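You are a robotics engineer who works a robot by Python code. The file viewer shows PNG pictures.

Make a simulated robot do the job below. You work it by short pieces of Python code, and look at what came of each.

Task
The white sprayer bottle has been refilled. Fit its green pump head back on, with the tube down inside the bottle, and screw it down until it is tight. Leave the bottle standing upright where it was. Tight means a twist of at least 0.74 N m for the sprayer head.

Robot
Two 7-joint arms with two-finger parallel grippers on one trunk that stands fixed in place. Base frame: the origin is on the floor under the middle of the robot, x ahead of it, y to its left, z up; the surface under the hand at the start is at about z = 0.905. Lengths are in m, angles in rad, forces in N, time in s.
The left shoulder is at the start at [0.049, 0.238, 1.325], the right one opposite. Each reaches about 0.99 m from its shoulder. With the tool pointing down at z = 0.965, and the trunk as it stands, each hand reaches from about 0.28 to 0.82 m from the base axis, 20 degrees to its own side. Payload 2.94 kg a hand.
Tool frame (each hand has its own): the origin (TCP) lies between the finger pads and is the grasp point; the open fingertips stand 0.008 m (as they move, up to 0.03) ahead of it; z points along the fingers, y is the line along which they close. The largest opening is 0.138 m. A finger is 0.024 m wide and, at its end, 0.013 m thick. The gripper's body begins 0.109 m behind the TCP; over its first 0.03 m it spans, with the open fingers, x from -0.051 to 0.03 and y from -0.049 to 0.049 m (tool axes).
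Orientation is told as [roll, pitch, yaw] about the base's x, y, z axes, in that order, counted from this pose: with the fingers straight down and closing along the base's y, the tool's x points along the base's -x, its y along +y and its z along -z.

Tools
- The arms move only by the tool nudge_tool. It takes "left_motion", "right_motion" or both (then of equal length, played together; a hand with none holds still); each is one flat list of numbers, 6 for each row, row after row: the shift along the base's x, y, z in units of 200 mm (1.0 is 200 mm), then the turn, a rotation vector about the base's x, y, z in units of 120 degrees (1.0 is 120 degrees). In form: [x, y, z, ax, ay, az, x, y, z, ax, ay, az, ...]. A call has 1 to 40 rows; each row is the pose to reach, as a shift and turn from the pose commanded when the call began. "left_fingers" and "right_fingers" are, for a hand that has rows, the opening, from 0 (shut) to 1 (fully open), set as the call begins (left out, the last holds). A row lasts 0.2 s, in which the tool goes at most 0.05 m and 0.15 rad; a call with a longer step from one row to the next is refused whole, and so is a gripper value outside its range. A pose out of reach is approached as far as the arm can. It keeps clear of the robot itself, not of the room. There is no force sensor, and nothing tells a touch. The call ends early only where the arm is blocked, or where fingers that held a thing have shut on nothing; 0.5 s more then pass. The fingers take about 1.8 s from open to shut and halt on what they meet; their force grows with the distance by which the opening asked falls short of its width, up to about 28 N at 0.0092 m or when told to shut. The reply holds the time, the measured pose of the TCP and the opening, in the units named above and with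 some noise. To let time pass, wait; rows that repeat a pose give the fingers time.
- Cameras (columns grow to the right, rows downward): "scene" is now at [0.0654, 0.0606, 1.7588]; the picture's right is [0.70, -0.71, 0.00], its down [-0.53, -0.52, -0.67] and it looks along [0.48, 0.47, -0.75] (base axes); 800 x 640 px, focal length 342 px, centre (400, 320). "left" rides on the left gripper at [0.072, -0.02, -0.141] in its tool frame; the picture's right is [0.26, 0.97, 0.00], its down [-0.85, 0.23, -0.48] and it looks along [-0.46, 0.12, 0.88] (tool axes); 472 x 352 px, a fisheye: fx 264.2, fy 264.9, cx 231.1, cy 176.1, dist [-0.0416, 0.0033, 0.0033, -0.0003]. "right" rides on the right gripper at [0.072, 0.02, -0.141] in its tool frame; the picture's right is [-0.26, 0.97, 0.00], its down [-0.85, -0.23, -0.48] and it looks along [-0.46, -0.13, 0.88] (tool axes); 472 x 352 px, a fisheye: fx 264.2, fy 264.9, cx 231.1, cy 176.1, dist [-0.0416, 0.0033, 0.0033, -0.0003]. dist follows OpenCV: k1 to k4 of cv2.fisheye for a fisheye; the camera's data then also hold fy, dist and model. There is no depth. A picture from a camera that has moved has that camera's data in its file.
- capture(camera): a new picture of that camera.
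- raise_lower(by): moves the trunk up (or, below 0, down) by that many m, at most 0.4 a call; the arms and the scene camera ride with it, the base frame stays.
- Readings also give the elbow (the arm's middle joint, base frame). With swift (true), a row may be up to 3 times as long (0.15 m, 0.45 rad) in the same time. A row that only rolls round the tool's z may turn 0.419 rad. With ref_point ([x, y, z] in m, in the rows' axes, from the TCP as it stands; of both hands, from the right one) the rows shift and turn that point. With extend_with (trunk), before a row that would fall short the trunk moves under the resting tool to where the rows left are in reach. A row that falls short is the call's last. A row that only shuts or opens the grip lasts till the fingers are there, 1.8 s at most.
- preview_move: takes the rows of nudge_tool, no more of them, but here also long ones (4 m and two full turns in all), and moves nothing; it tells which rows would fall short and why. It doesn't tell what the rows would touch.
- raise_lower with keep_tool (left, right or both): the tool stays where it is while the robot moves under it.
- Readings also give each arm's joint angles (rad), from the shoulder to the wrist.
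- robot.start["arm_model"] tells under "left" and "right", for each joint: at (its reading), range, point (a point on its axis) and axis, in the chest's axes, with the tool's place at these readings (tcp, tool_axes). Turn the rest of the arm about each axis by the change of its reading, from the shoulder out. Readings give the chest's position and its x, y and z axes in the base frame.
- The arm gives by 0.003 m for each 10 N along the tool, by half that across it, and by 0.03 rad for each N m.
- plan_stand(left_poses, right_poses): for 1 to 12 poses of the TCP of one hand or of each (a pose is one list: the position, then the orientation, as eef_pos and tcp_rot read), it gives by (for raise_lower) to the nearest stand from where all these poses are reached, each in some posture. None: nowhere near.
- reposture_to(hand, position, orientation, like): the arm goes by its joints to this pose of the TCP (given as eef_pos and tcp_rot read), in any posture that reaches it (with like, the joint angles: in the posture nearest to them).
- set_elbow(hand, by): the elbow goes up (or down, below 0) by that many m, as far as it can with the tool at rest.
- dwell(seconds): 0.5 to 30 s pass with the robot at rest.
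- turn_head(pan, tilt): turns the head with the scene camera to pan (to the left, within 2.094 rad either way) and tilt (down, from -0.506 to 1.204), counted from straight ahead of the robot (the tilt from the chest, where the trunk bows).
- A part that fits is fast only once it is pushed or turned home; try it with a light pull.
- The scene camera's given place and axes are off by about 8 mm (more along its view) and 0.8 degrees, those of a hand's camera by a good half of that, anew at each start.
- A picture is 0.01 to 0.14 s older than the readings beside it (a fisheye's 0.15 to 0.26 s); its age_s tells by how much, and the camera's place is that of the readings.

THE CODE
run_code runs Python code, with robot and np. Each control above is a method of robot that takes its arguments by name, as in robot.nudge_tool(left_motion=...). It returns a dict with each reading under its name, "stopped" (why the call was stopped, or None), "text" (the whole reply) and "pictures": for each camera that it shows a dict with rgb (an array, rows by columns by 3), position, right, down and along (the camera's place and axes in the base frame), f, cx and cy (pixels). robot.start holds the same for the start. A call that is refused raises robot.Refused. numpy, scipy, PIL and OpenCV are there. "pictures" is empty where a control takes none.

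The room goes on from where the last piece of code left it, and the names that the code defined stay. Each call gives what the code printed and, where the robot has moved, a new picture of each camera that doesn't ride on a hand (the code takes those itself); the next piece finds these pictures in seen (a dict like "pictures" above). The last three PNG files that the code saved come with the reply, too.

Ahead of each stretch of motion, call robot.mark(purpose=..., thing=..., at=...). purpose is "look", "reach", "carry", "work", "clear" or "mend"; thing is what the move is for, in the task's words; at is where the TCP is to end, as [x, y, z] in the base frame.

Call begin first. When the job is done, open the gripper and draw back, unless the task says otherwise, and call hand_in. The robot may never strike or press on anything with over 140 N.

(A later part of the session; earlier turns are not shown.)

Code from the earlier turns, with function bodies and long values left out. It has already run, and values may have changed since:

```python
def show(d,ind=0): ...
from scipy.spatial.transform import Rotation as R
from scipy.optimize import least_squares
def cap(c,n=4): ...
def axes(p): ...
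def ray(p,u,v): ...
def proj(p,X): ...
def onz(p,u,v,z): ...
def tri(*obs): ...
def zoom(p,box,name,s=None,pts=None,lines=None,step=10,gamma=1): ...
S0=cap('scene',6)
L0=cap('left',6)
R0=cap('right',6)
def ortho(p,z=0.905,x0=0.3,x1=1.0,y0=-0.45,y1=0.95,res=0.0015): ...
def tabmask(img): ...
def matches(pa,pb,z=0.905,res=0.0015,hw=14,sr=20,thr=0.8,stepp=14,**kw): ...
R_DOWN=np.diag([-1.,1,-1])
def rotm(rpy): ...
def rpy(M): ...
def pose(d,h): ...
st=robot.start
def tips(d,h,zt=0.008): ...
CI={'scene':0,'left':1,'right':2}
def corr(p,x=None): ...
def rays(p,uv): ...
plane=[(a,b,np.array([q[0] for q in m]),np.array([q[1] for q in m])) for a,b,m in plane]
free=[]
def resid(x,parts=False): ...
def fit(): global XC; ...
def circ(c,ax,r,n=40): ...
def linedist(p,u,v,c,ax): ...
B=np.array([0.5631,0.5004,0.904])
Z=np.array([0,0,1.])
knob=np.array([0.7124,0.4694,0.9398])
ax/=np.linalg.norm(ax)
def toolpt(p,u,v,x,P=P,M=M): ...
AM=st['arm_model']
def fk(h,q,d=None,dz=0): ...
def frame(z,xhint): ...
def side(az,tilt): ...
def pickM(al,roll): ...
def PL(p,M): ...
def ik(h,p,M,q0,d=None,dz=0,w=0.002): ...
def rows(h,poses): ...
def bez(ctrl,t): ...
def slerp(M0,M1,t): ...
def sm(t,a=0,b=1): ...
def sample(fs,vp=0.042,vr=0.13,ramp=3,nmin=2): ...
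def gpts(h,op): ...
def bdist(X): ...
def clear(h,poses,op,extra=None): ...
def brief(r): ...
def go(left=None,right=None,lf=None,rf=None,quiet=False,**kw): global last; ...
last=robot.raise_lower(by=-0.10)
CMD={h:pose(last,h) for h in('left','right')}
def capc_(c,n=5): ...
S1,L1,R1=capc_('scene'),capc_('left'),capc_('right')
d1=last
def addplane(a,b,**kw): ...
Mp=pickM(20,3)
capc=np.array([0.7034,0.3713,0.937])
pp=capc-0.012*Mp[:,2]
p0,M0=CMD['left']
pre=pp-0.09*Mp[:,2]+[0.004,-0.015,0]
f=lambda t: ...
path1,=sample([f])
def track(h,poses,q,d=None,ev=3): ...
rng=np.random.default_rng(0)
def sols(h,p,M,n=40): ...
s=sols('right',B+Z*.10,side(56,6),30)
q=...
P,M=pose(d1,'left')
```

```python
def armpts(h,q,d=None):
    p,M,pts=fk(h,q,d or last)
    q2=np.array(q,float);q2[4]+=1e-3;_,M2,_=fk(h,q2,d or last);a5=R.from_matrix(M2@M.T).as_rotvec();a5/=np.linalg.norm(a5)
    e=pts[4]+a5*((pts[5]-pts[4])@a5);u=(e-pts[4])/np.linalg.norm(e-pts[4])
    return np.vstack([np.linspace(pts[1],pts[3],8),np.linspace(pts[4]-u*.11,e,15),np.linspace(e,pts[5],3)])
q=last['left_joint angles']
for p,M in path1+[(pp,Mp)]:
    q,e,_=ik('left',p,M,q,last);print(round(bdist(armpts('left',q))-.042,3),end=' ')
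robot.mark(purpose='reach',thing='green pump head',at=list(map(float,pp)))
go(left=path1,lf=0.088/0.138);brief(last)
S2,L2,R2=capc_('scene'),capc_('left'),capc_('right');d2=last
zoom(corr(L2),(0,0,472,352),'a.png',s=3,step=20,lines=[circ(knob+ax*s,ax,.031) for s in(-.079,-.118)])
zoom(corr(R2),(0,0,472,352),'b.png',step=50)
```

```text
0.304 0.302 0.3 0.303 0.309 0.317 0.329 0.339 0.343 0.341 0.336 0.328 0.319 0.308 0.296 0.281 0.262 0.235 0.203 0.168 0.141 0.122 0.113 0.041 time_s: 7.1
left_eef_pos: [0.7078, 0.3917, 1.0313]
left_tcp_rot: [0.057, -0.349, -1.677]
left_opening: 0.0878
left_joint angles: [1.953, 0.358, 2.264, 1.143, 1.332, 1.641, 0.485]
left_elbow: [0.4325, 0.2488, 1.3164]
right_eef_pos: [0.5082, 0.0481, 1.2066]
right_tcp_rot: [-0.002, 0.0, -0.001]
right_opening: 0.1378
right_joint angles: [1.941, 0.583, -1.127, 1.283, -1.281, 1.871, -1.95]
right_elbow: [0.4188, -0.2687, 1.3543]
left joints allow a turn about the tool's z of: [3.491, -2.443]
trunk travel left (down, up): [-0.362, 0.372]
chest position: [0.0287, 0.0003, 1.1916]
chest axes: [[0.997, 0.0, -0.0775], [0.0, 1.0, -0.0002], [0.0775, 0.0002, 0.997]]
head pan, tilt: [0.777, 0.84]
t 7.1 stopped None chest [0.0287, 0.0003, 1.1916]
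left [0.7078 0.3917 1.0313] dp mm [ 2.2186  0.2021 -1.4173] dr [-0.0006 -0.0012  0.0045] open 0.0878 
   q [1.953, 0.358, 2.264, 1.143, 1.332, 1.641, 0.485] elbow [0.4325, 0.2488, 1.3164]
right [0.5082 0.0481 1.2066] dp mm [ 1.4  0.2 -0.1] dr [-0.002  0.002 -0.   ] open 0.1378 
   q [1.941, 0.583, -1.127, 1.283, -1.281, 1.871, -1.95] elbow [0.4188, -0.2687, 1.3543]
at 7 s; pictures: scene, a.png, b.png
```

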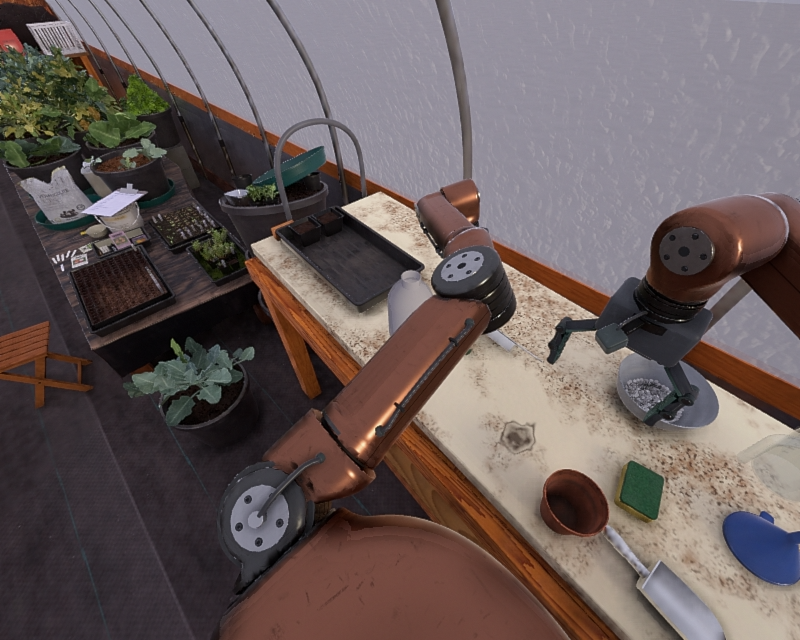

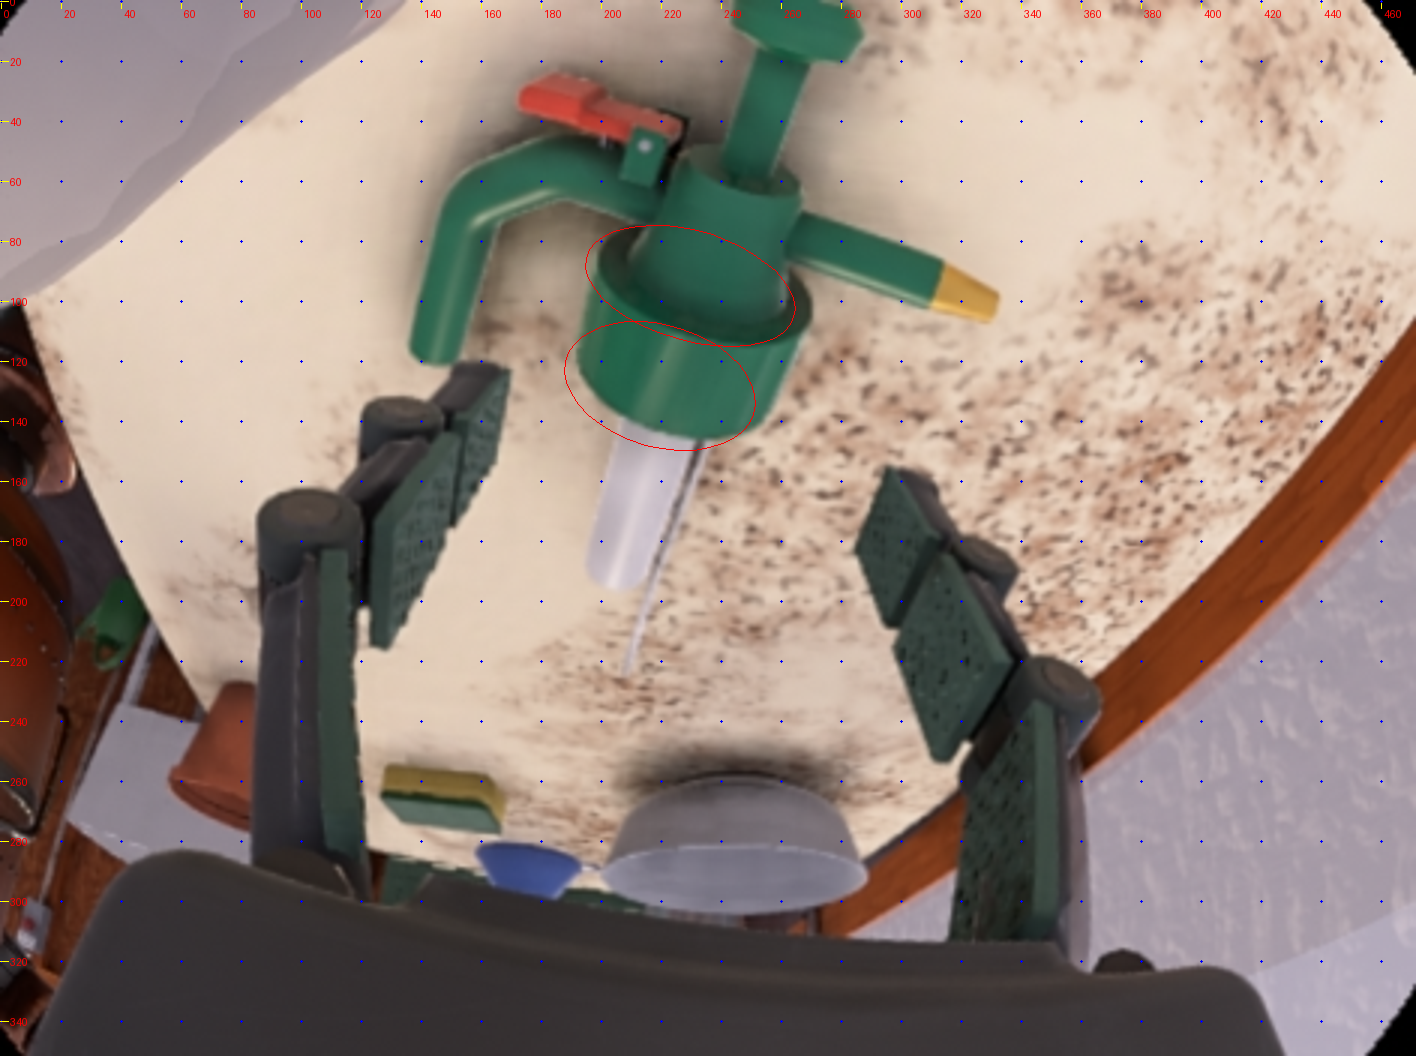

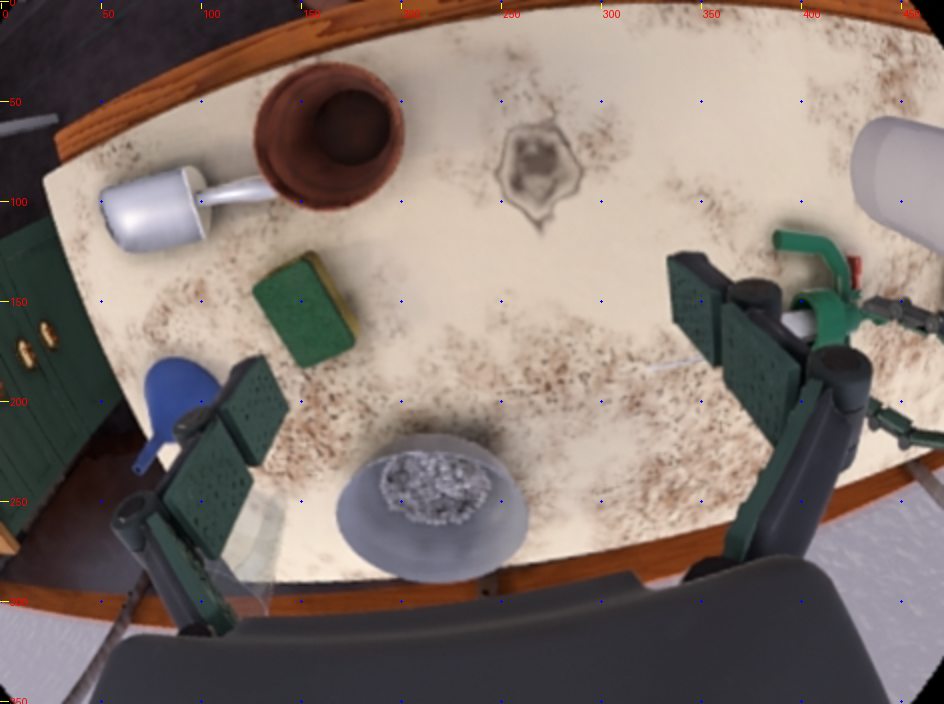

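```python
PICS=[]
def reg(*ps):
    for p in ps:
        if 'id' not in p: p['id']=len(PICS);PICS.append(p)
def corr(p,x=None):
    x=XC if x is None else x
    e=x[6*CI[p['cam']]:][:6].copy()
    if 'id' in p and len(x)>=22+6*p['id']+6: e+=x[22+6*p['id']:][:6]
    A=axes(p);q=dict(p);U,_,Vt=np.linalg.svd(A);A=U@Vt
    q['position']=p['position']+A.T@e[:3]
    q['right'],q['down'],q['along']=(A.T@R.from_rotvec(e[3:]).as_matrix()).T
    return q
def resid2(x):
    n=(len(x)-22)//6
    return np.r_[resid(x),x[22:]/np.tile([.0007]*3+[.0015]*3,n)]
def fit():
    global XC
    x0=np.zeros(22+6*len(PICS));x0[:len(XC)]=XC
    r=least_squares(resid2,x0,loss='cauchy',f_scale=2.5,x_scale=.002,max_nfev=15);XC=r.x
    print(XC[:18].reshape(3,6),XC[18:22]);print([round(float(np.median(np.abs(o))),2) for o in resid(XC,True)])
    print(np.sqrt(np.diag(np.linalg.inv(r.jac.T@r.jac)))[:22])
reg(S0,L0,R0,S1,L1,R1,L2)
addplane(S1,L2);addplane(R1,L2);addplane(S0,L2)
free+=[[(S0,537.5,374.3),(R0,310,160.5),(L2,208.5,224.5)],[(S0,483,316),(R0,400.2,165),(L0,105.5,254),(L2,312.5,93.5)],[(S0,419.6,298.4),(L0,114.5,253.5)]]
fit()
for obs in free: print(tri(*[(corr(p),u,v) for p,u,v in obs]))
zoom(corr(L2),(120,0,345,235),'a.png',s=5,step=10)
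```

```text
67 [3.5908 6.0467 0.    ]
1 [ 5.5275 -7.1141  0.    ]
66 [3.9269 6.0548 0.    ]
[[-0.0034  0.0032 -0.0032  0.0092 -0.015  -0.0022]
 [-0.0006  0.0007  0.0019 -0.0084  0.0081  0.0007]
 [-0.0001  0.0002 -0.0039  0.002  -0.002  -0.0056]] [-0.0029 -0.0003 -0.      0.0012]
[0.44, 0.64, 0.32, 0.35, 0.51, 0.4, 0.06, 0.07, 0.08, 0.03, 0.04, 0.1, 0.05, 0.1, 0.1, 0.09, 0.57, 0.64, 0.01]
[0.0014 0.0012 0.0011 0.0015 0.0018 0.0014 0.0006 0.0008 0.0011 0.0014 0.0015 0.0013 0.0006 0.0008 0.0011 0.0016 0.0015 0.0014 0.0012 0.0002 0.0009
 0.0004]
(array([0.7068, 0.1715, 0.9412]), [array([0.3, 0.1]), array([0.3, 0.5]), array([-0.8, -0.6])])
(array([0.7712, 0.4097, 0.9524]), [array([-0.4,  0.3]), array([0.4, 0.5]), array([ 0.2, -0.5]), array([1.4, 2.5])])
(array([0.5642, 0.5009, 1.1131]), [array([-0.,  0.]), array([0., 0.])])
at 7 s; pictures: a.png
```

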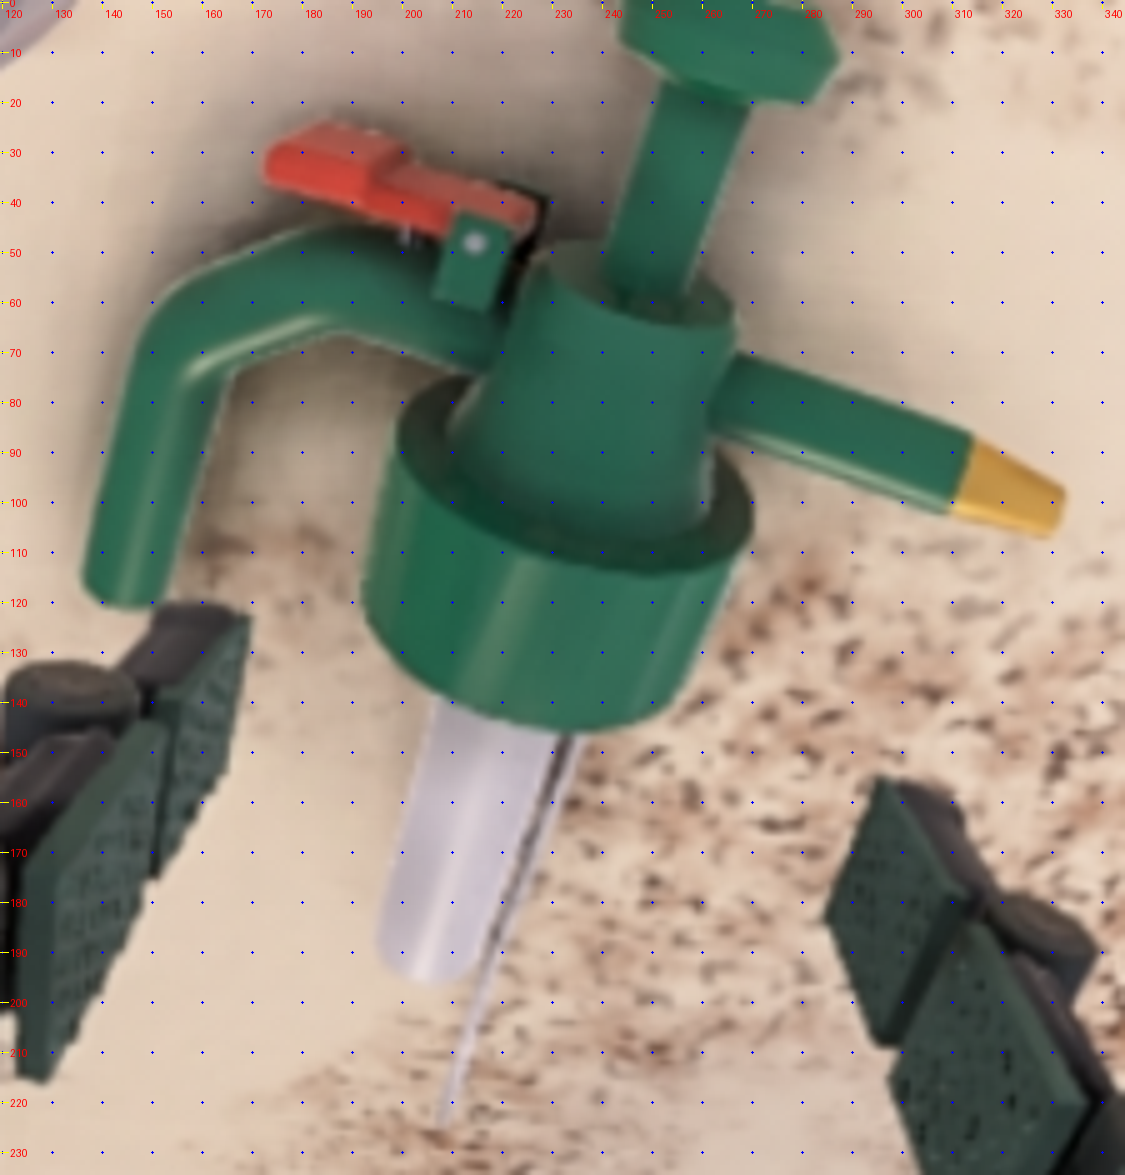

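```python
free[1]=[(S0,483,316),(R0,400.2,165),(L0,105.5,254),(L2,313,94.5)]
HN=['rc','hc','rp','lp','ot','lt','rs','rb','hb','hn','ln','hk','rh','zh']
HP=dict(rc=.031,hc=.038,rp=.0135,lp=-.1,ot=.017,lt=-.18,rs=.007,rb=.016,hb=.073,hn=.055,ln=.072,hk=.118,rh=-.09,zh=-.027)
def circres(p,uv,c,a,r):
    Q=proj(p,circ(c,a,r,120));out=[]
    for w in np.array(uv,float):
        d=Q[1:]-Q[:-1];t=np.clip(((w-Q[:-1])*d).sum(1)/(d*d).sum(1),0,1);e=w-Q[:-1]-t[:,None]*d;n=np.linalg.norm(e,axis=1);i=n.argmin()
        out.append(n[i]*np.sign(d[i,0]*e[i,1]-d[i,1]*e[i,0]))
    return out
def silres(p,uv,c,a,r):
    out=[]
    for u,v in uv:
        d,t=linedist(p,u,v,c,a);out.append((abs(d)-r)/np.linalg.norm(c+a*t-p['position'])*p['f'])
    return out
def hres(o,H,hp,obs):
    out=[];a=H[:,2];g=lambda k:hp[k] if isinstance(k,str) else k
    for p,kind,arg,uv in obs:
        if kind=='sil': out+=silres(p,uv,o,a,g(arg))
        if kind=='circ': out+=circres(p,uv,o+a*g(arg[1]),a,g(arg[0]))
        if kind=='pt': out+=list(proj(p,o+H[:,0]*g(arg[0])+a*g(arg[1]))-uv)
    return np.array(out)
S,L,Rr,Lb=corr(S0),corr(L0),corr(R0),corr(L2)
obs=[(Lb,'sil','rc',[(197,93),(193,110),(266.5,115),(258,133)]),
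(Lb,'circ',('rc','hc'),[(199,85),(205,77),(210,101),(230,111.8),(250,114.7),(265,110.5),(270.3,103),(266,93)]),
(Lb,'circ',('rc',0),[(193,123),(205,137.5),(220,144.3),(235,146),(248,143)]),
(Lb,'sil','rp',[(205.5,142),(200.5,165),(196,185),(228.5,152),(222,170),(216.5,185)]),
(Lb,'circ',('rp','lp'),[(199,194),(206,196.5),(212,195)]),
(Lb,'sil','rs',[(251,18),(242,47),(268.5,24),(259,52)]),
(Lb,'circ',('rb','hb'),[(227.5,52),(235,47.7),(240,61),(255,64.8),(266.5,61)]),
(Lb,'pt',('ot','lt'),(208.3,224.8)),(Lb,'pt',('ln','hn'),(331.3,102)),(Lb,'pt',('rh','zh'),(144.7,115.5)),
(S,'sil','rc',[(483,326.5),(489,331.3),(469.5,341),(476,347)]),(S,'sil','rp',[(490,352),(500,359.5)]),
(S,'circ',('rc',0),[(480.3,340),(484,335.5),(477.5,348.3),(490.5,333)]),
(S,'pt',('ot','lt'),(537.7,374.5)),(S,'pt',('ln','hn'),(485.6,313)),(S,'pt',(0,'hk'),(456.3,318.7)),(S,'pt',('rh','zh'),(470.7,365.3)),(S,'pt',(0,'lp'),(510.5,361.5)),
(Rr,'pt',('ot','lt'),(310,160.5)),(Rr,'pt',(0,'hk'),(416.3,138.2)),(Rr,'pt',('rh','zh'),(365.7,106)),(Rr,'sil','rc',[(381,129),(389,128.3),(392,155)]),
(L,'sil','rc',[(94,220.7),(90,241),(96.5,243.4)]),(L,'sil','rp',[(75,219.5),(88,225),(73,228),(85,232.5)])]
o0=knob-ax*.118;xn=np.array([0.96,-0.09,0.25]);H0=frame(ax,xn)
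def ff(x): return hres(o0+x[:3],R.from_rotvec(x[3:6]).as_matrix()@H0,{k:HP[k]+v for k,v in zip(HN,x[6:])},obs)
r=least_squares(ff,np.zeros(20),loss='soft_l1',x_scale=.003)
HP={k:HP[k]+v for k,v in zip(HN,r.x[6:])};oH=o0+r.x[:3];HH=R.from_rotvec(r.x[3:6]).as_matrix()@H0
print({k:round(float(v),4) for k,v in HP.items()},oH,HH,r.fun.round(1))
P,M=pose(d2,'left')
for u,v,x in [(169.5,123,.0117),(165,153.5,-.0117),(295,154.5,.0117),(284,183.5,-.0117),(295,209,-.0117)]: print(toolpt(Lb,u,v,x,P,M))
print('elbow/arm clearance',bdist(armpts('left',ik('left',pp,Mp,last['left_joint angles'],last)[0]))-.042)
```

```text
{'rc': 0.0324, 'hc': 0.0356, 'rp': 0.0128, 'lp': -0.1039, 'ot': 0.0199, 'lt': -0.1812, 'rs': 0.007, 'rb': 0.0164, 'hb': 0.0721, 'hn': 0.0641, 'ln': 0.0784, 'hk': 0.1198, 'rh': -0.0879, 'zh': -0.0296} [0.7053 0.3531 0.9355] [[ 0.9618  0.256   0.0969]
 [-0.0919 -0.0314  0.9953]
 [ 0.2579 -0.9662 -0.0066]] [ 0.2  0.4  0.7  0.2  0.2  0.  -0.6  0.5  0.2 -0.5  0.1 -0.2 -0.2  0.3  0.3 -0.2 -0.6  0.6 -0.5 -1.1 -0.2 -0.2 -0.2 -0.   0.3  0.4  0.  -0.6 -0.
  0.7  0.5 -0.3 -0.1 -0.5 -0.1 -0.5 -0.3  0.  -0.  -0.2 -0.2  0.1 -0.1 -1.1 -0.5  1.   0.7  0.3  0.1  0.4  0.5  0.3 -0.1  0.   0.2 -0.3  0.1  0.5
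  0.2  0.6  0.3  0.1  0.8 -0.1  0.2  0.1  0.5 -0.  -0.1 -0.   0.3 -0.2 -0.4  0.5  0.3  0.2 -0.2]
[ 0.0117 -0.0449  0.0232]
[-0.0117 -0.0444  0.0252]
[0.0117 0.0427 0.0239]
[-0.0117  0.043   0.023 ]
[-0.0117  0.0448 -0.0078]
elbow/arm clearance 0.041737056321287026
at 7 s; pictures: none, as the robot has not moved
```

```python
CMD['left']=(CMD['left'][0]+[.0017,0,-.0014],CMD['left'][1]);CMD['right']=(CMD['right'][0]+[.0011,-.0003,-.0004],CMD['right'][1])
ax=HH[:,2];capc=oH+ax*HP['hc']/2;B=np.array([0.5642,0.5009,0.903])
Mp=pickM(20,3);pp=capc-0.0125*Mp[:,2];p0,M0=CMD['left']
path,=sample([lambda t:(p0+(pp-p0)*t,slerp(M0,Mp,t))],vp=.025,ramp=2)
robot.mark(purpose='reach',thing='green pump head',at=list(map(float,pp)))
go(left=path,quiet=True);brief(last)
L3=capc_('left',2)
if last['stopped'] is None and np.linalg.norm(pose(last,'left')[0]-pp)<0.003:
    go(left=[(pp,Mp)],lf=0);brief(last)
L4,R4=capc_('left'),capc_('right');d4=last
def hlines(o,H):
    a=H[:,2];x=H[:,0]
    return [circ(o,a,HP['rc']),circ(o+a*HP['hc'],a,HP['rc']),circ(o+a*HP['lp'],a,HP['rp']),circ(o+a*HP['hb'],a,HP['rb']),np.linspace(o+x*HP['ot'],o+x*HP['ot']+a*HP['lt'],10),np.linspace(o+a*HP['hn'],o+a*HP['hn']+x*HP['ln'],8)]
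zoom(corr(L3),(0,0,472,352),'a.png',s=2,step=50,lines=hlines(oH,HH))
zoom(corr(L4),(0,0,472,352),'b.png',s=3,step=20,lines=hlines(oH,HH))
```

```text
t 8.8 stopped None chest [0.0286, 0.0003, 1.192]
left [0.7069 0.3734 0.9482] dp mm [ 0.0292 -1.7569  1.1265] dr [-0.0005 -0.0002  0.001 ] open 0.0881 
   q [1.827, 0.255, 2.243, 1.203, 1.485, 1.592, 0.426] elbow [0.4408, 0.226, 1.263]
right [0.5083 0.048  1.2069] dp mm [0.4 0.4 0.6] dr [-0.002  0.002 -0.   ] open 0.1378 
   q [1.941, 0.583, -1.127, 1.285, -1.283, 1.869, -1.95] elbow [0.4212, -0.2702, 1.351]
time_s: 10.8
left_eef_pos: [0.7064, 0.3737, 0.9481]
left_tcp_rot: [0.056, -0.349, -1.684]
left_opening: 0.065
left_joint angles: [1.829, 0.255, 2.243, 1.204, 1.485, 1.592, 0.426]
left_elbow: [0.4408, 0.226, 1.263]
right_eef_pos: [0.5084, 0.0482, 1.2066]
right_tcp_rot: [-0.002, 0.0, -0.001]
right_opening: 0.1378
right_joint angles: [1.941, 0.583, -1.127, 1.285, -1.283, 1.869, -1.95]
right_elbow: [0.4212, -0.2702, 1.351]
left joints allow a turn about the tool's z of: [3.491, -2.443]
trunk travel left (down, up): [-0.362, 0.372]
chest position: [0.028, -0.0003, 1.1923]
chest axes: [[0.997, 0.0, -0.0774], [0.0, 1.0, -0.0003], [0.0774, 0.0003, 0.997]]
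head pan, tilt: [0.777, 0.84]
t 10.8 stopped None chest [0.028, -0.0003, 1.1923]
left [0.7064 0.3737 0.9481] dp mm [-0.4708 -1.4569  1.0265] dr [-0.0005 -0.0002  0.003 ] open 0.065 
   q [1.829, 0.255, 2.243, 1.204, 1.485, 1.592, 0.426] elbow [0.4408, 0.226, 1.263]
right [0.5084 0.0482 1.2066] dp mm [0.5 0.6 0.3] dr [-0.002  0.002 -0.   ] open 0.1378 
   q [1.941, 0.583, -1.127, 1.285, -1.283, 1.869, -1.95] elbow [0.4212, -0.2702, 1.351]
at 11 s; pictures: scene, a.png, b.png
```

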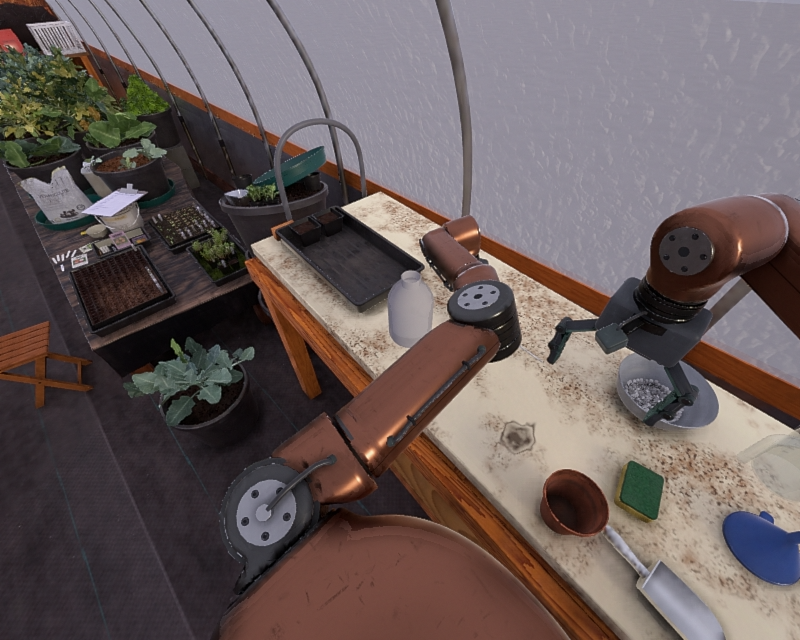

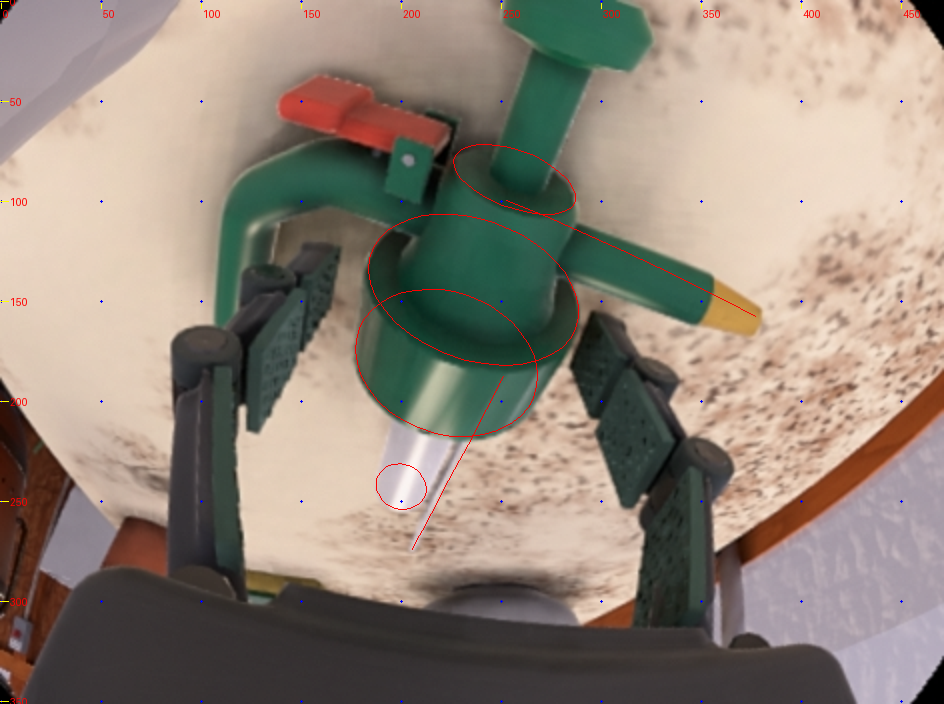

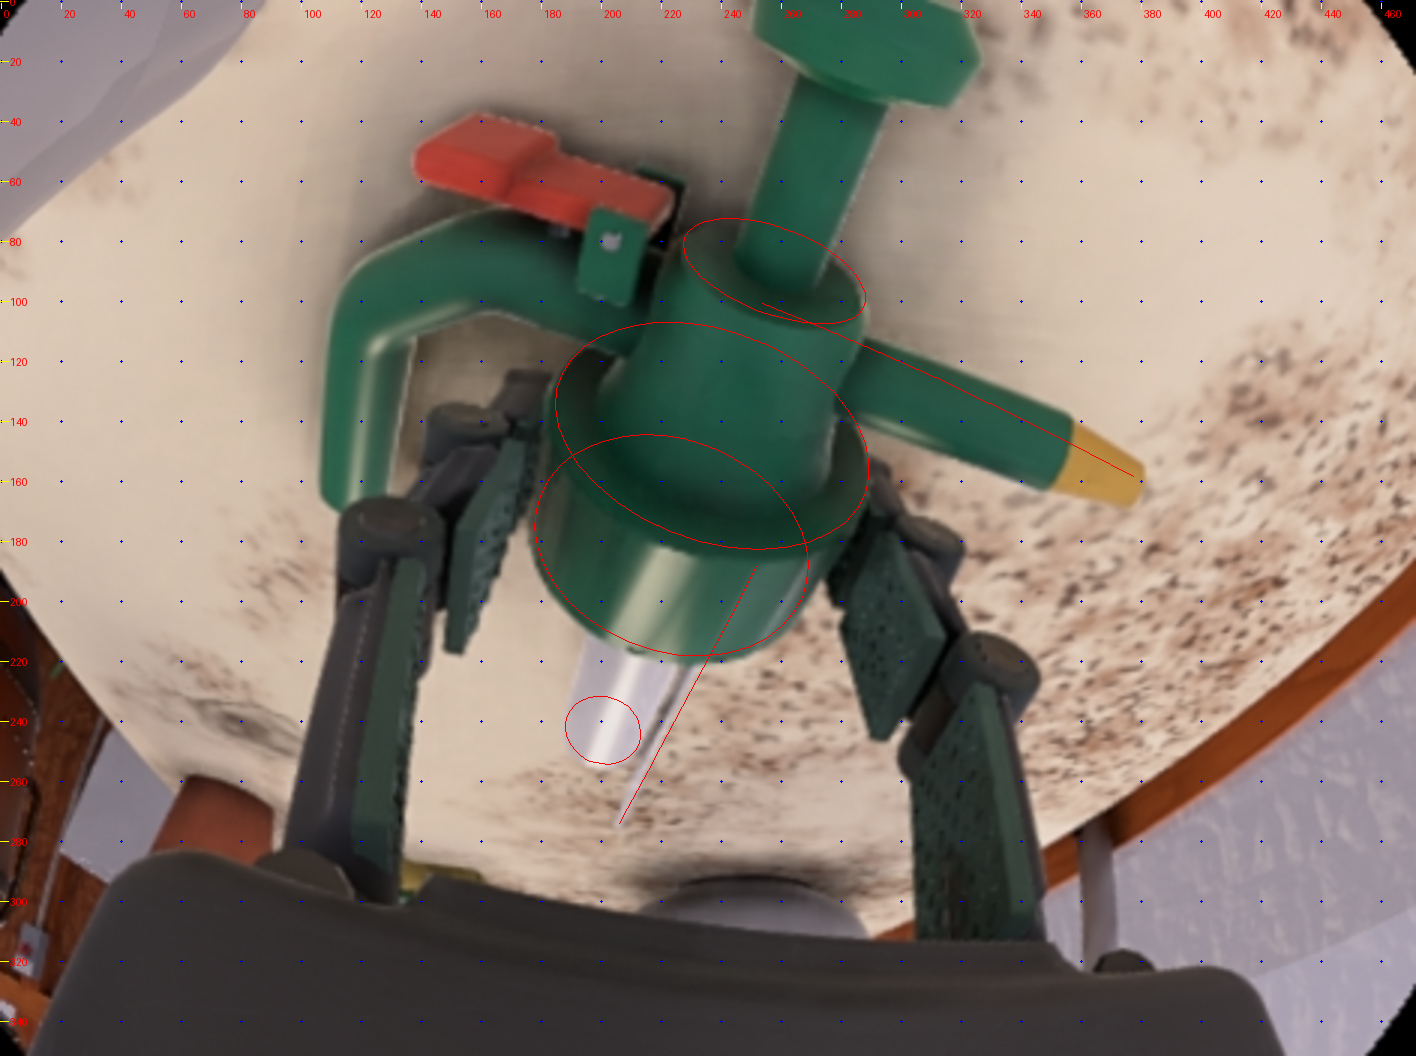

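```python
P,M=pose(d4,'left');oT=M.T@(oH-P);HT=M.T@HH;print(oT,HT)
def headpts():
    ls=np.linspace;Zl=np.array([0,0,1.]);X=np.array([1.,0,0])
    return np.vstack([circ([0,0,0],Zl,.033,12),circ([0,0,HP['lp']],Zl,.013,8),circ([0,0,HP['lp']/2],Zl,.013,8),ls([.017,0,0],[.02,0,HP['lt']],10),ls([-.097,0,-.032],[-.085,0,.05],5),ls([-.07,0,.085],[.08,0,.064],6),circ([0,0,.125],Zl,.018,8)])
HPT=oT+headpts()@HT.T
def toolfor(o,H): 
    M=H@HT.T;return o-M@oT,M
def Hup(az): return R.from_euler('z',az,degrees=True).as_matrix()
# nozzle azimuth for tool azimuth phi
def noz(phi):
    v=side(phi,20)@HT[:,0];return np.degrees(np.arctan2(v[1],v[0]))
phi=-8;Hi=Hup(noz(phi));mouth=np.array([B[0],B[1],1.113])
top,Mi=toolfor(mouth+Z*(0.181+0.03)-Hi[:,0]*0.012,Hi);print(noz(phi),top)
Mr=side(56,6);gr=B+Z*.10-0.003*Mr[:,2];prer=gr-0.165*Mr[:,2]+Z*0.02
qr0=np.array(last['right_joint angles']);qr1,e,pts=ik('right',prer,Mr,np.array([1.6,-0.1,-1.6,1.6,-0.3,-0.9,-1.3]),last);print(qr1,e,pts[3])
a0,A0,_=fk('right',qr0,last);pr0,Mr0=CMD['right']
def fr(t):
    s=np.clip(t/0.8,0,1);s=1-(1-s)**1.5
    a,A,_=fk('right',qr0+(qr1-qr0)*s,last)
    return a+(pr0-a0)*(1-s),A
for t in np.linspace(0,.8,9): print(fr(t)[0],fr(t)[1][:,2],fr(t)[1][:,0])
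fl=lambda t:(bez([pp,pp+[0.005,-0.005,.15],[0.73,0.40,1.36],top+[0.03,-0.02,0.02],top],t),slerp(Mp,Mi,sm(t,.2,1)))
pl,prr=sample([fl,fr]);print(len(pl))
print(clear('left',pl,.066,HPT).round(3));print(clear('right',prr,.138).round(3))
from scipy.spatial.distance import cdist
def both(pl,prr,opl=.066,opr=.138,extra=None):
    ql=last['left_joint angles'];qr=last['right_joint angles'];Gl=gpts('left',opl);Gr=gpts('right',opr)
    if extra is not None: Gl=np.vstack([Gl,extra])
    for i,((a,A),(b,Bm)) in enumerate(zip(pl,prr)):
        ql,el,_=ik('left',a,A,ql,last);qr,er,_=ik('right',b,Bm,qr,last)
        al,ar=armpts('left',ql),armpts('right',qr);gl=a+Gl@A.T;g2=b+Gr@Bm.T
        print(i,ql.round(2),qr.round(2),round(el+er,4),np.round([cdist(al,ar).min()-.11,cdist(al,g2).min()-.06,cdist(gl,ar).min()-.05,cdist(gl,g2).min(),bdist(al)-.045],3))
both(pl,prr,extra=HPT)
print(robot.preview_move(left_motion=rows('left',pl),right_motion=rows('right',prr))['text'])
```

```text
[-0.015   0.0002  0.019 ] [[-0.0719  0.3283  0.9418]
 [ 0.9784  0.2067  0.0027]
 [-0.1938  0.9217 -0.336 ]]
-109.92793255711148 [0.5556 0.5142 1.3445]
[ 1.4724  0.1758 -1.6591  1.7658 -0.3786 -0.9625 -1.2634] 5.856057173334504e-06 [ 0.4305 -0.181   1.1198]
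[0.5079 0.0476 1.2063] [ 0.0013  0.0009 -1.    ] [-1.     -0.0008 -0.0013]
[0.4728 0.1813 1.144 ] [-0.105   0.3857 -0.9167] [-0.9922  0.0226  0.1232]
[0.4299 0.2844 1.1247] [-0.2003  0.6873 -0.6983] [-0.9353  0.0782  0.3453]
[0.4077 0.352  1.1265] [-0.1867  0.8806 -0.4357] [-0.7952  0.1249  0.5934]
[0.4111 0.3877 1.1263] [-0.0571  0.9734 -0.2219] [-0.5865  0.1472  0.7965]
[0.4297 0.398  1.1124] [ 0.1356  0.9855 -0.1022] [-0.3579  0.1449  0.9225]
[0.4501 0.3907 1.0867] [ 0.3285  0.9421 -0.0685] [-0.1574  0.1261  0.9795]
[0.4646 0.3748 1.0584] [ 0.4785  0.8742 -0.0836] [-0.013   0.1023  0.9947]
[0.4708 0.3624 1.0406] [ 0.5562  0.8245 -0.1045] [0.0584 0.0867 0.9946]
30
[[0.036 0.038 0.04  0.041 0.041 0.041 0.04  0.039 0.042 0.048 0.059 0.068 0.071 0.077 0.085 0.091 0.091 0.091 0.096 0.103 0.112 0.123 0.122 0.107
  0.084 0.064 0.046 0.037 0.034 0.03 ]
 [0.002 0.01  0.023 0.041 0.061 0.082 0.104 0.126 0.147 0.169 0.19  0.21  0.226 0.24  0.254 0.267 0.278 0.278 0.276 0.273 0.27  0.266 0.262 0.258
  0.254 0.251 0.248 0.246 0.243 0.239]]
[[0.338 0.319 0.292 0.258 0.228 0.202 0.183 0.17  0.159 0.15  0.141 0.133 0.124 0.115 0.107 0.1   0.094 0.088 0.084 0.083 0.085 0.089 0.095 0.103
  0.109 0.113 0.113 0.113 0.113 0.113]
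 [0.287 0.272 0.251 0.226 0.203 0.184 0.171 0.162 0.157 0.155 0.155 0.157 0.16  0.163 0.166 0.163 0.153 0.145 0.137 0.13  0.123 0.116 0.11  0.104
  0.099 0.096 0.096 0.096 0.096 0.096]]
0 [1.83 0.26 2.24 1.2  1.48 1.6  0.43] [ 1.93  0.57 -1.12  1.29 -1.28  1.84 -1.94] 0.0 [0.14  0.011 0.411 0.285 0.044]
1 [1.84 0.26 2.23 1.2  1.48 1.6  0.43] [ 1.91  0.55 -1.11  1.3  -1.28  1.79 -1.92] 0.0 [ 0.126 -0.003  0.398  0.266  0.05 ]
2 [1.85 0.27 2.23 1.19 1.47 1.62 0.44] [ 1.87  0.53 -1.09  1.31 -1.28  1.72 -1.89] 0.0 [ 0.104 -0.021  0.377  0.241  0.06 ]
3 [1.88 0.27 2.21 1.19 1.45 1.64 0.45] [ 1.81  0.49 -1.07  1.33 -1.28  1.61 -1.84] 0.0 [ 0.075 -0.027  0.35   0.213  0.076]
4 [1.9  0.28 2.2  1.18 1.43 1.67 0.46] [ 1.76  0.45 -1.04  1.35 -1.28  1.5  -1.79] 0.0 [ 0.049 -0.026  0.324  0.194  0.094]
5 [1.92 0.3  2.18 1.16 1.42 1.69 0.48] [ 1.7   0.41 -1.02  1.37 -1.28  1.39 -1.73] 0.0 [ 0.028 -0.031  0.299  0.184  0.114]
6 [1.94 0.31 2.17 1.14 1.4  1.72 0.49] [ 1.65  0.37 -1.    1.39 -1.29  1.28 -1.67] 0.0 [ 0.015 -0.029  0.274  0.178  0.133]
7 [1.97 0.33 2.15 1.12 1.39 1.75 0.51] [ 1.59  0.33 -0.99  1.41 -1.3   1.17 -1.61] 0.0 [ 0.013 -0.027  0.238  0.177  0.153]
8 [1.99 0.35 2.14 1.09 1.37 1.78 0.53] [ 1.54  0.3  -0.98  1.43 -1.32  1.07 -1.55] 0.0 [ 0.019 -0.023  0.207  0.176  0.173]
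9 [2.01 0.36 2.12 1.08 1.36 1.8  0.52] [ 1.5   0.27 -0.97  1.44 -1.34  0.97 -1.48] 0.0 [ 0.032 -0.021  0.182  0.176  0.193]
10 [2.04 0.36 2.1  1.08 1.35 1.8  0.5 ] [ 1.45  0.24 -0.97  1.46 -1.37  0.87 -1.4 ] 0.0 [ 0.048 -0.012  0.163  0.162  0.213]
11 [2.08 0.36 2.08 1.09 1.33 1.8  0.46] [ 1.41  0.22 -0.98  1.47 -1.41  0.76 -1.31] 0.0 [0.068 0.003 0.151 0.15  0.234]
12 [2.11 0.35 2.05 1.12 1.32 1.79 0.4 ] [ 1.37  0.2  -0.98  1.49 -1.46  0.66 -1.2 ] 0.0 [0.084 0.023 0.143 0.134 0.254]
13 [2.16 0.33 2.03 1.17 1.31 1.76 0.32] [ 1.34  0.18 -1.    1.5  -1.54  0.56 -1.06] 0.0 [0.1   0.045 0.139 0.118 0.275]
14 [2.2  0.31 2.01 1.23 1.3  1.72 0.21] [ 1.32  0.17 -1.    1.52 -1.66  0.48 -0.88] 0.0 [0.118 0.07  0.138 0.106 0.294]
15 [2.25 0.28 1.99 1.31 1.3  1.68 0.09] [ 1.26  0.14 -0.96  1.54 -1.86  0.46 -0.66] 0.0 [0.133 0.092 0.141 0.103 0.311]
16 [ 2.29  0.24  1.97  1.4   1.32  1.62 -0.05] [ 1.16  0.08 -0.89  1.57 -2.09  0.51 -0.47] 0.0 [0.15  0.115 0.148 0.106 0.325]
17 [ 2.34  0.21  1.96  1.49  1.34  1.56 -0.2 ] [ 1.06  0.02 -0.83  1.61 -2.27  0.56 -0.35] 0.0 [0.161 0.135 0.16  0.114 0.334]
18 [ 2.37  0.19  1.95  1.58  1.38  1.5  -0.35] [ 0.97 -0.03 -0.78  1.64 -2.41  0.61 -0.27] 0.0 [0.171 0.152 0.175 0.11  0.339]
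19 [ 2.41  0.17  1.95  1.67  1.43  1.45 -0.51] [ 0.88 -0.08 -0.75  1.66 -2.53  0.65 -0.2 ] 0.0 [0.179 0.162 0.193 0.098 0.341]
20 [ 2.44  0.15  1.95  1.75  1.49  1.41 -0.68] [ 0.8  -0.12 -0.72  1.69 -2.64  0.69 -0.15] 0.0 [0.185 0.166 0.213 0.089 0.341]
21 [ 2.47  0.14  1.96  1.83  1.57  1.38 -0.86] [ 0.73 -0.15 -0.71  1.72 -2.73  0.71 -0.11] 0.0 [0.191 0.168 0.235 0.09  0.339]
22 [ 2.49  0.14  1.96  1.91  1.65  1.37 -1.05] [ 0.67 -0.19 -0.7   1.74 -2.81  0.74 -0.07] 0.0 [0.194 0.17  0.258 0.095 0.335]
23 [ 2.51  0.15  1.97  1.97  1.73  1.38 -1.23] [ 0.54 -0.27 -0.65  1.75 -2.86  0.76 -0.17] 0.0 [0.196 0.173 0.285 0.11  0.331]
24 [ 2.52  0.17  1.97  2.03  1.81  1.41 -1.42] [ 0.36 -0.4  -0.59  1.75 -2.86  0.77 -0.4 ] 0.0017 [0.201 0.176 0.312 0.129 0.327]
25 [ 2.53  0.21  1.98  2.08  1.88  1.45 -1.61] [ 0.34 -0.4  -0.59  1.75 -2.86  0.77 -0.4 ] 0.0058 [0.207 0.176 0.331 0.148 0.322]
26 [ 2.53  0.25  1.98  2.12  1.93  1.52 -1.8 ] [ 0.34 -0.4  -0.59  1.75 -2.86  0.77 -0.4 ] 0.0058 [0.209 0.177 0.348 0.163 0.319]
27 [ 2.53  0.3   1.99  2.14  1.96  1.58 -1.94] [ 0.34 -0.4  -0.59  1.75 -2.86  0.77 -0.4 ] 0.0058 [0.21  0.178 0.362 0.175 0.317]
28 [ 2.53  0.34  1.99  2.16  1.97  1.62 -2.03] [ 0.34 -0.4  -0.59  1.75 -2.86  0.77 -0.4 ] 0.0058 [0.211 0.179 0.37  0.184 0.316]
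29 [ 2.53  0.36  1.98  2.17  1.97  1.65 -2.08] [ 0.34 -0.4  -0.59  1.75 -2.86  0.77 -0.4 ] 0.0058 [0.212 0.18  0.373 0.188 0.317]
right hand would fall short: row 6 (row 6: the arm would meet the other arm; short by 0.038 m and 0.122 rad; another posture of the arm reaches the last pose; with extend_with the robot looks for a place from which the rows are in reach)
at 11 s; pictures: scene
```

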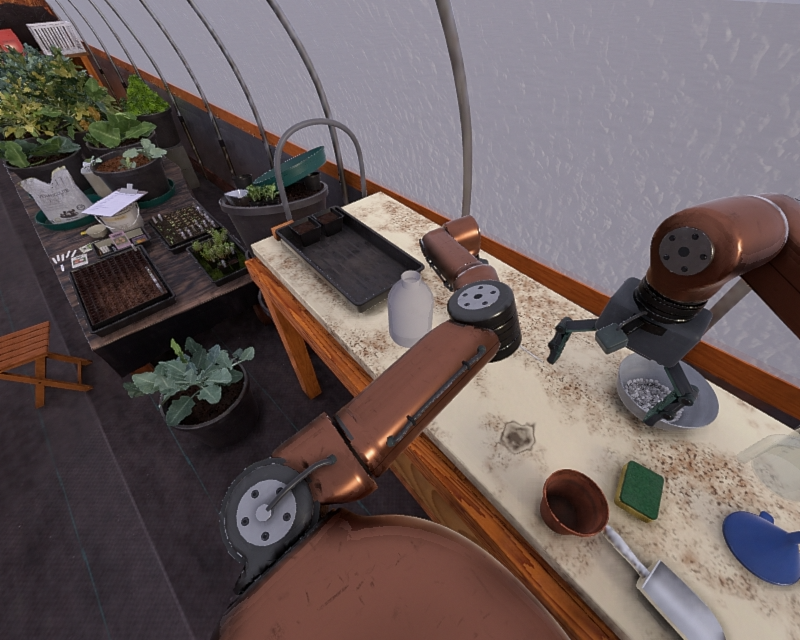

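```python
fl=lambda t:(bez([pp,pp+[0.008,-0.005,.15],[0.73,0.41,1.35],top+[0.03,-0.02,0.02],top],t),slerp(Mp,Mi,sm(t,.12,1)))
pl,=sample([fl],vp=.04,vr=.12);print(len(pl),clear('left',pl,.066,HPT).round(3))
Gr=CMD['right'][0]+gpts('right',.138)@CMD['right'][1].T
print(min(cdist(a+np.vstack([HPT,gpts('left',.066)])@A.T,Gr).min() for a,A in pl))
t=robot.preview_move(left_motion=rows('left',pl+[(top-Z*.1,Mi),(top-Z*.24,Mi)]))['text'];print(t)
if t.startswith('every'):
    robot.mark(purpose='carry',thing='green pump head',at=list(map(float,top)))
    go(left=pl,quiet=True);brief(last)
    S5,L5,R5=capc_('scene'),capc_('left'),capc_('right');d5=last
    P,M=pose(last,'left');ls=hlines(P+M@oT,M@HT)+[circ(mouth,Z,.024)]
    zoom(corr(L5),(0,0,472,352),'a.png',s=3,step=20,lines=ls)
    zoom(corr(S5),(330,120,500,360),'b.png',step=20,lines=ls)
```

```text
24 [[0.038 0.041 0.042 0.041 0.042 0.05  0.065 0.072 0.076 0.078 0.076 0.079 0.086 0.096 0.107 0.12  0.114 0.098 0.078 0.059 0.044 0.036 0.033 0.03 ]
 [0.008 0.028 0.058 0.097 0.136 0.171 0.198 0.218 0.235 0.248 0.252 0.254 0.254 0.254 0.253 0.252 0.251 0.25  0.249 0.248 0.247 0.245 0.242 0.239]]
0.16420410916902456
every row is in reach
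t 16.2 stopped None chest [0.028, 0.0011, 1.1899]
left [0.5563 0.516  1.3452] dp mm [0.6545 1.7699 0.6976] dr [0.     0.0031 0.0006] open 0.065 
   q [2.548, 0.365, 1.988, 2.166, 1.955, 1.63, -2.082] elbow [0.304, 0.2019, 1.513]
right [0.5083 0.0479 1.2069] dp mm [0.4 0.3 0.6] dr [-0.002  0.002 -0.   ] open 0.1378 
   q [1.943, 0.583, -1.126, 1.283, -1.281, 1.871, -1.95] elbow [0.4208, -0.2708, 1.3508]
at 16 s; pictures: scene, a.png, b.png
```

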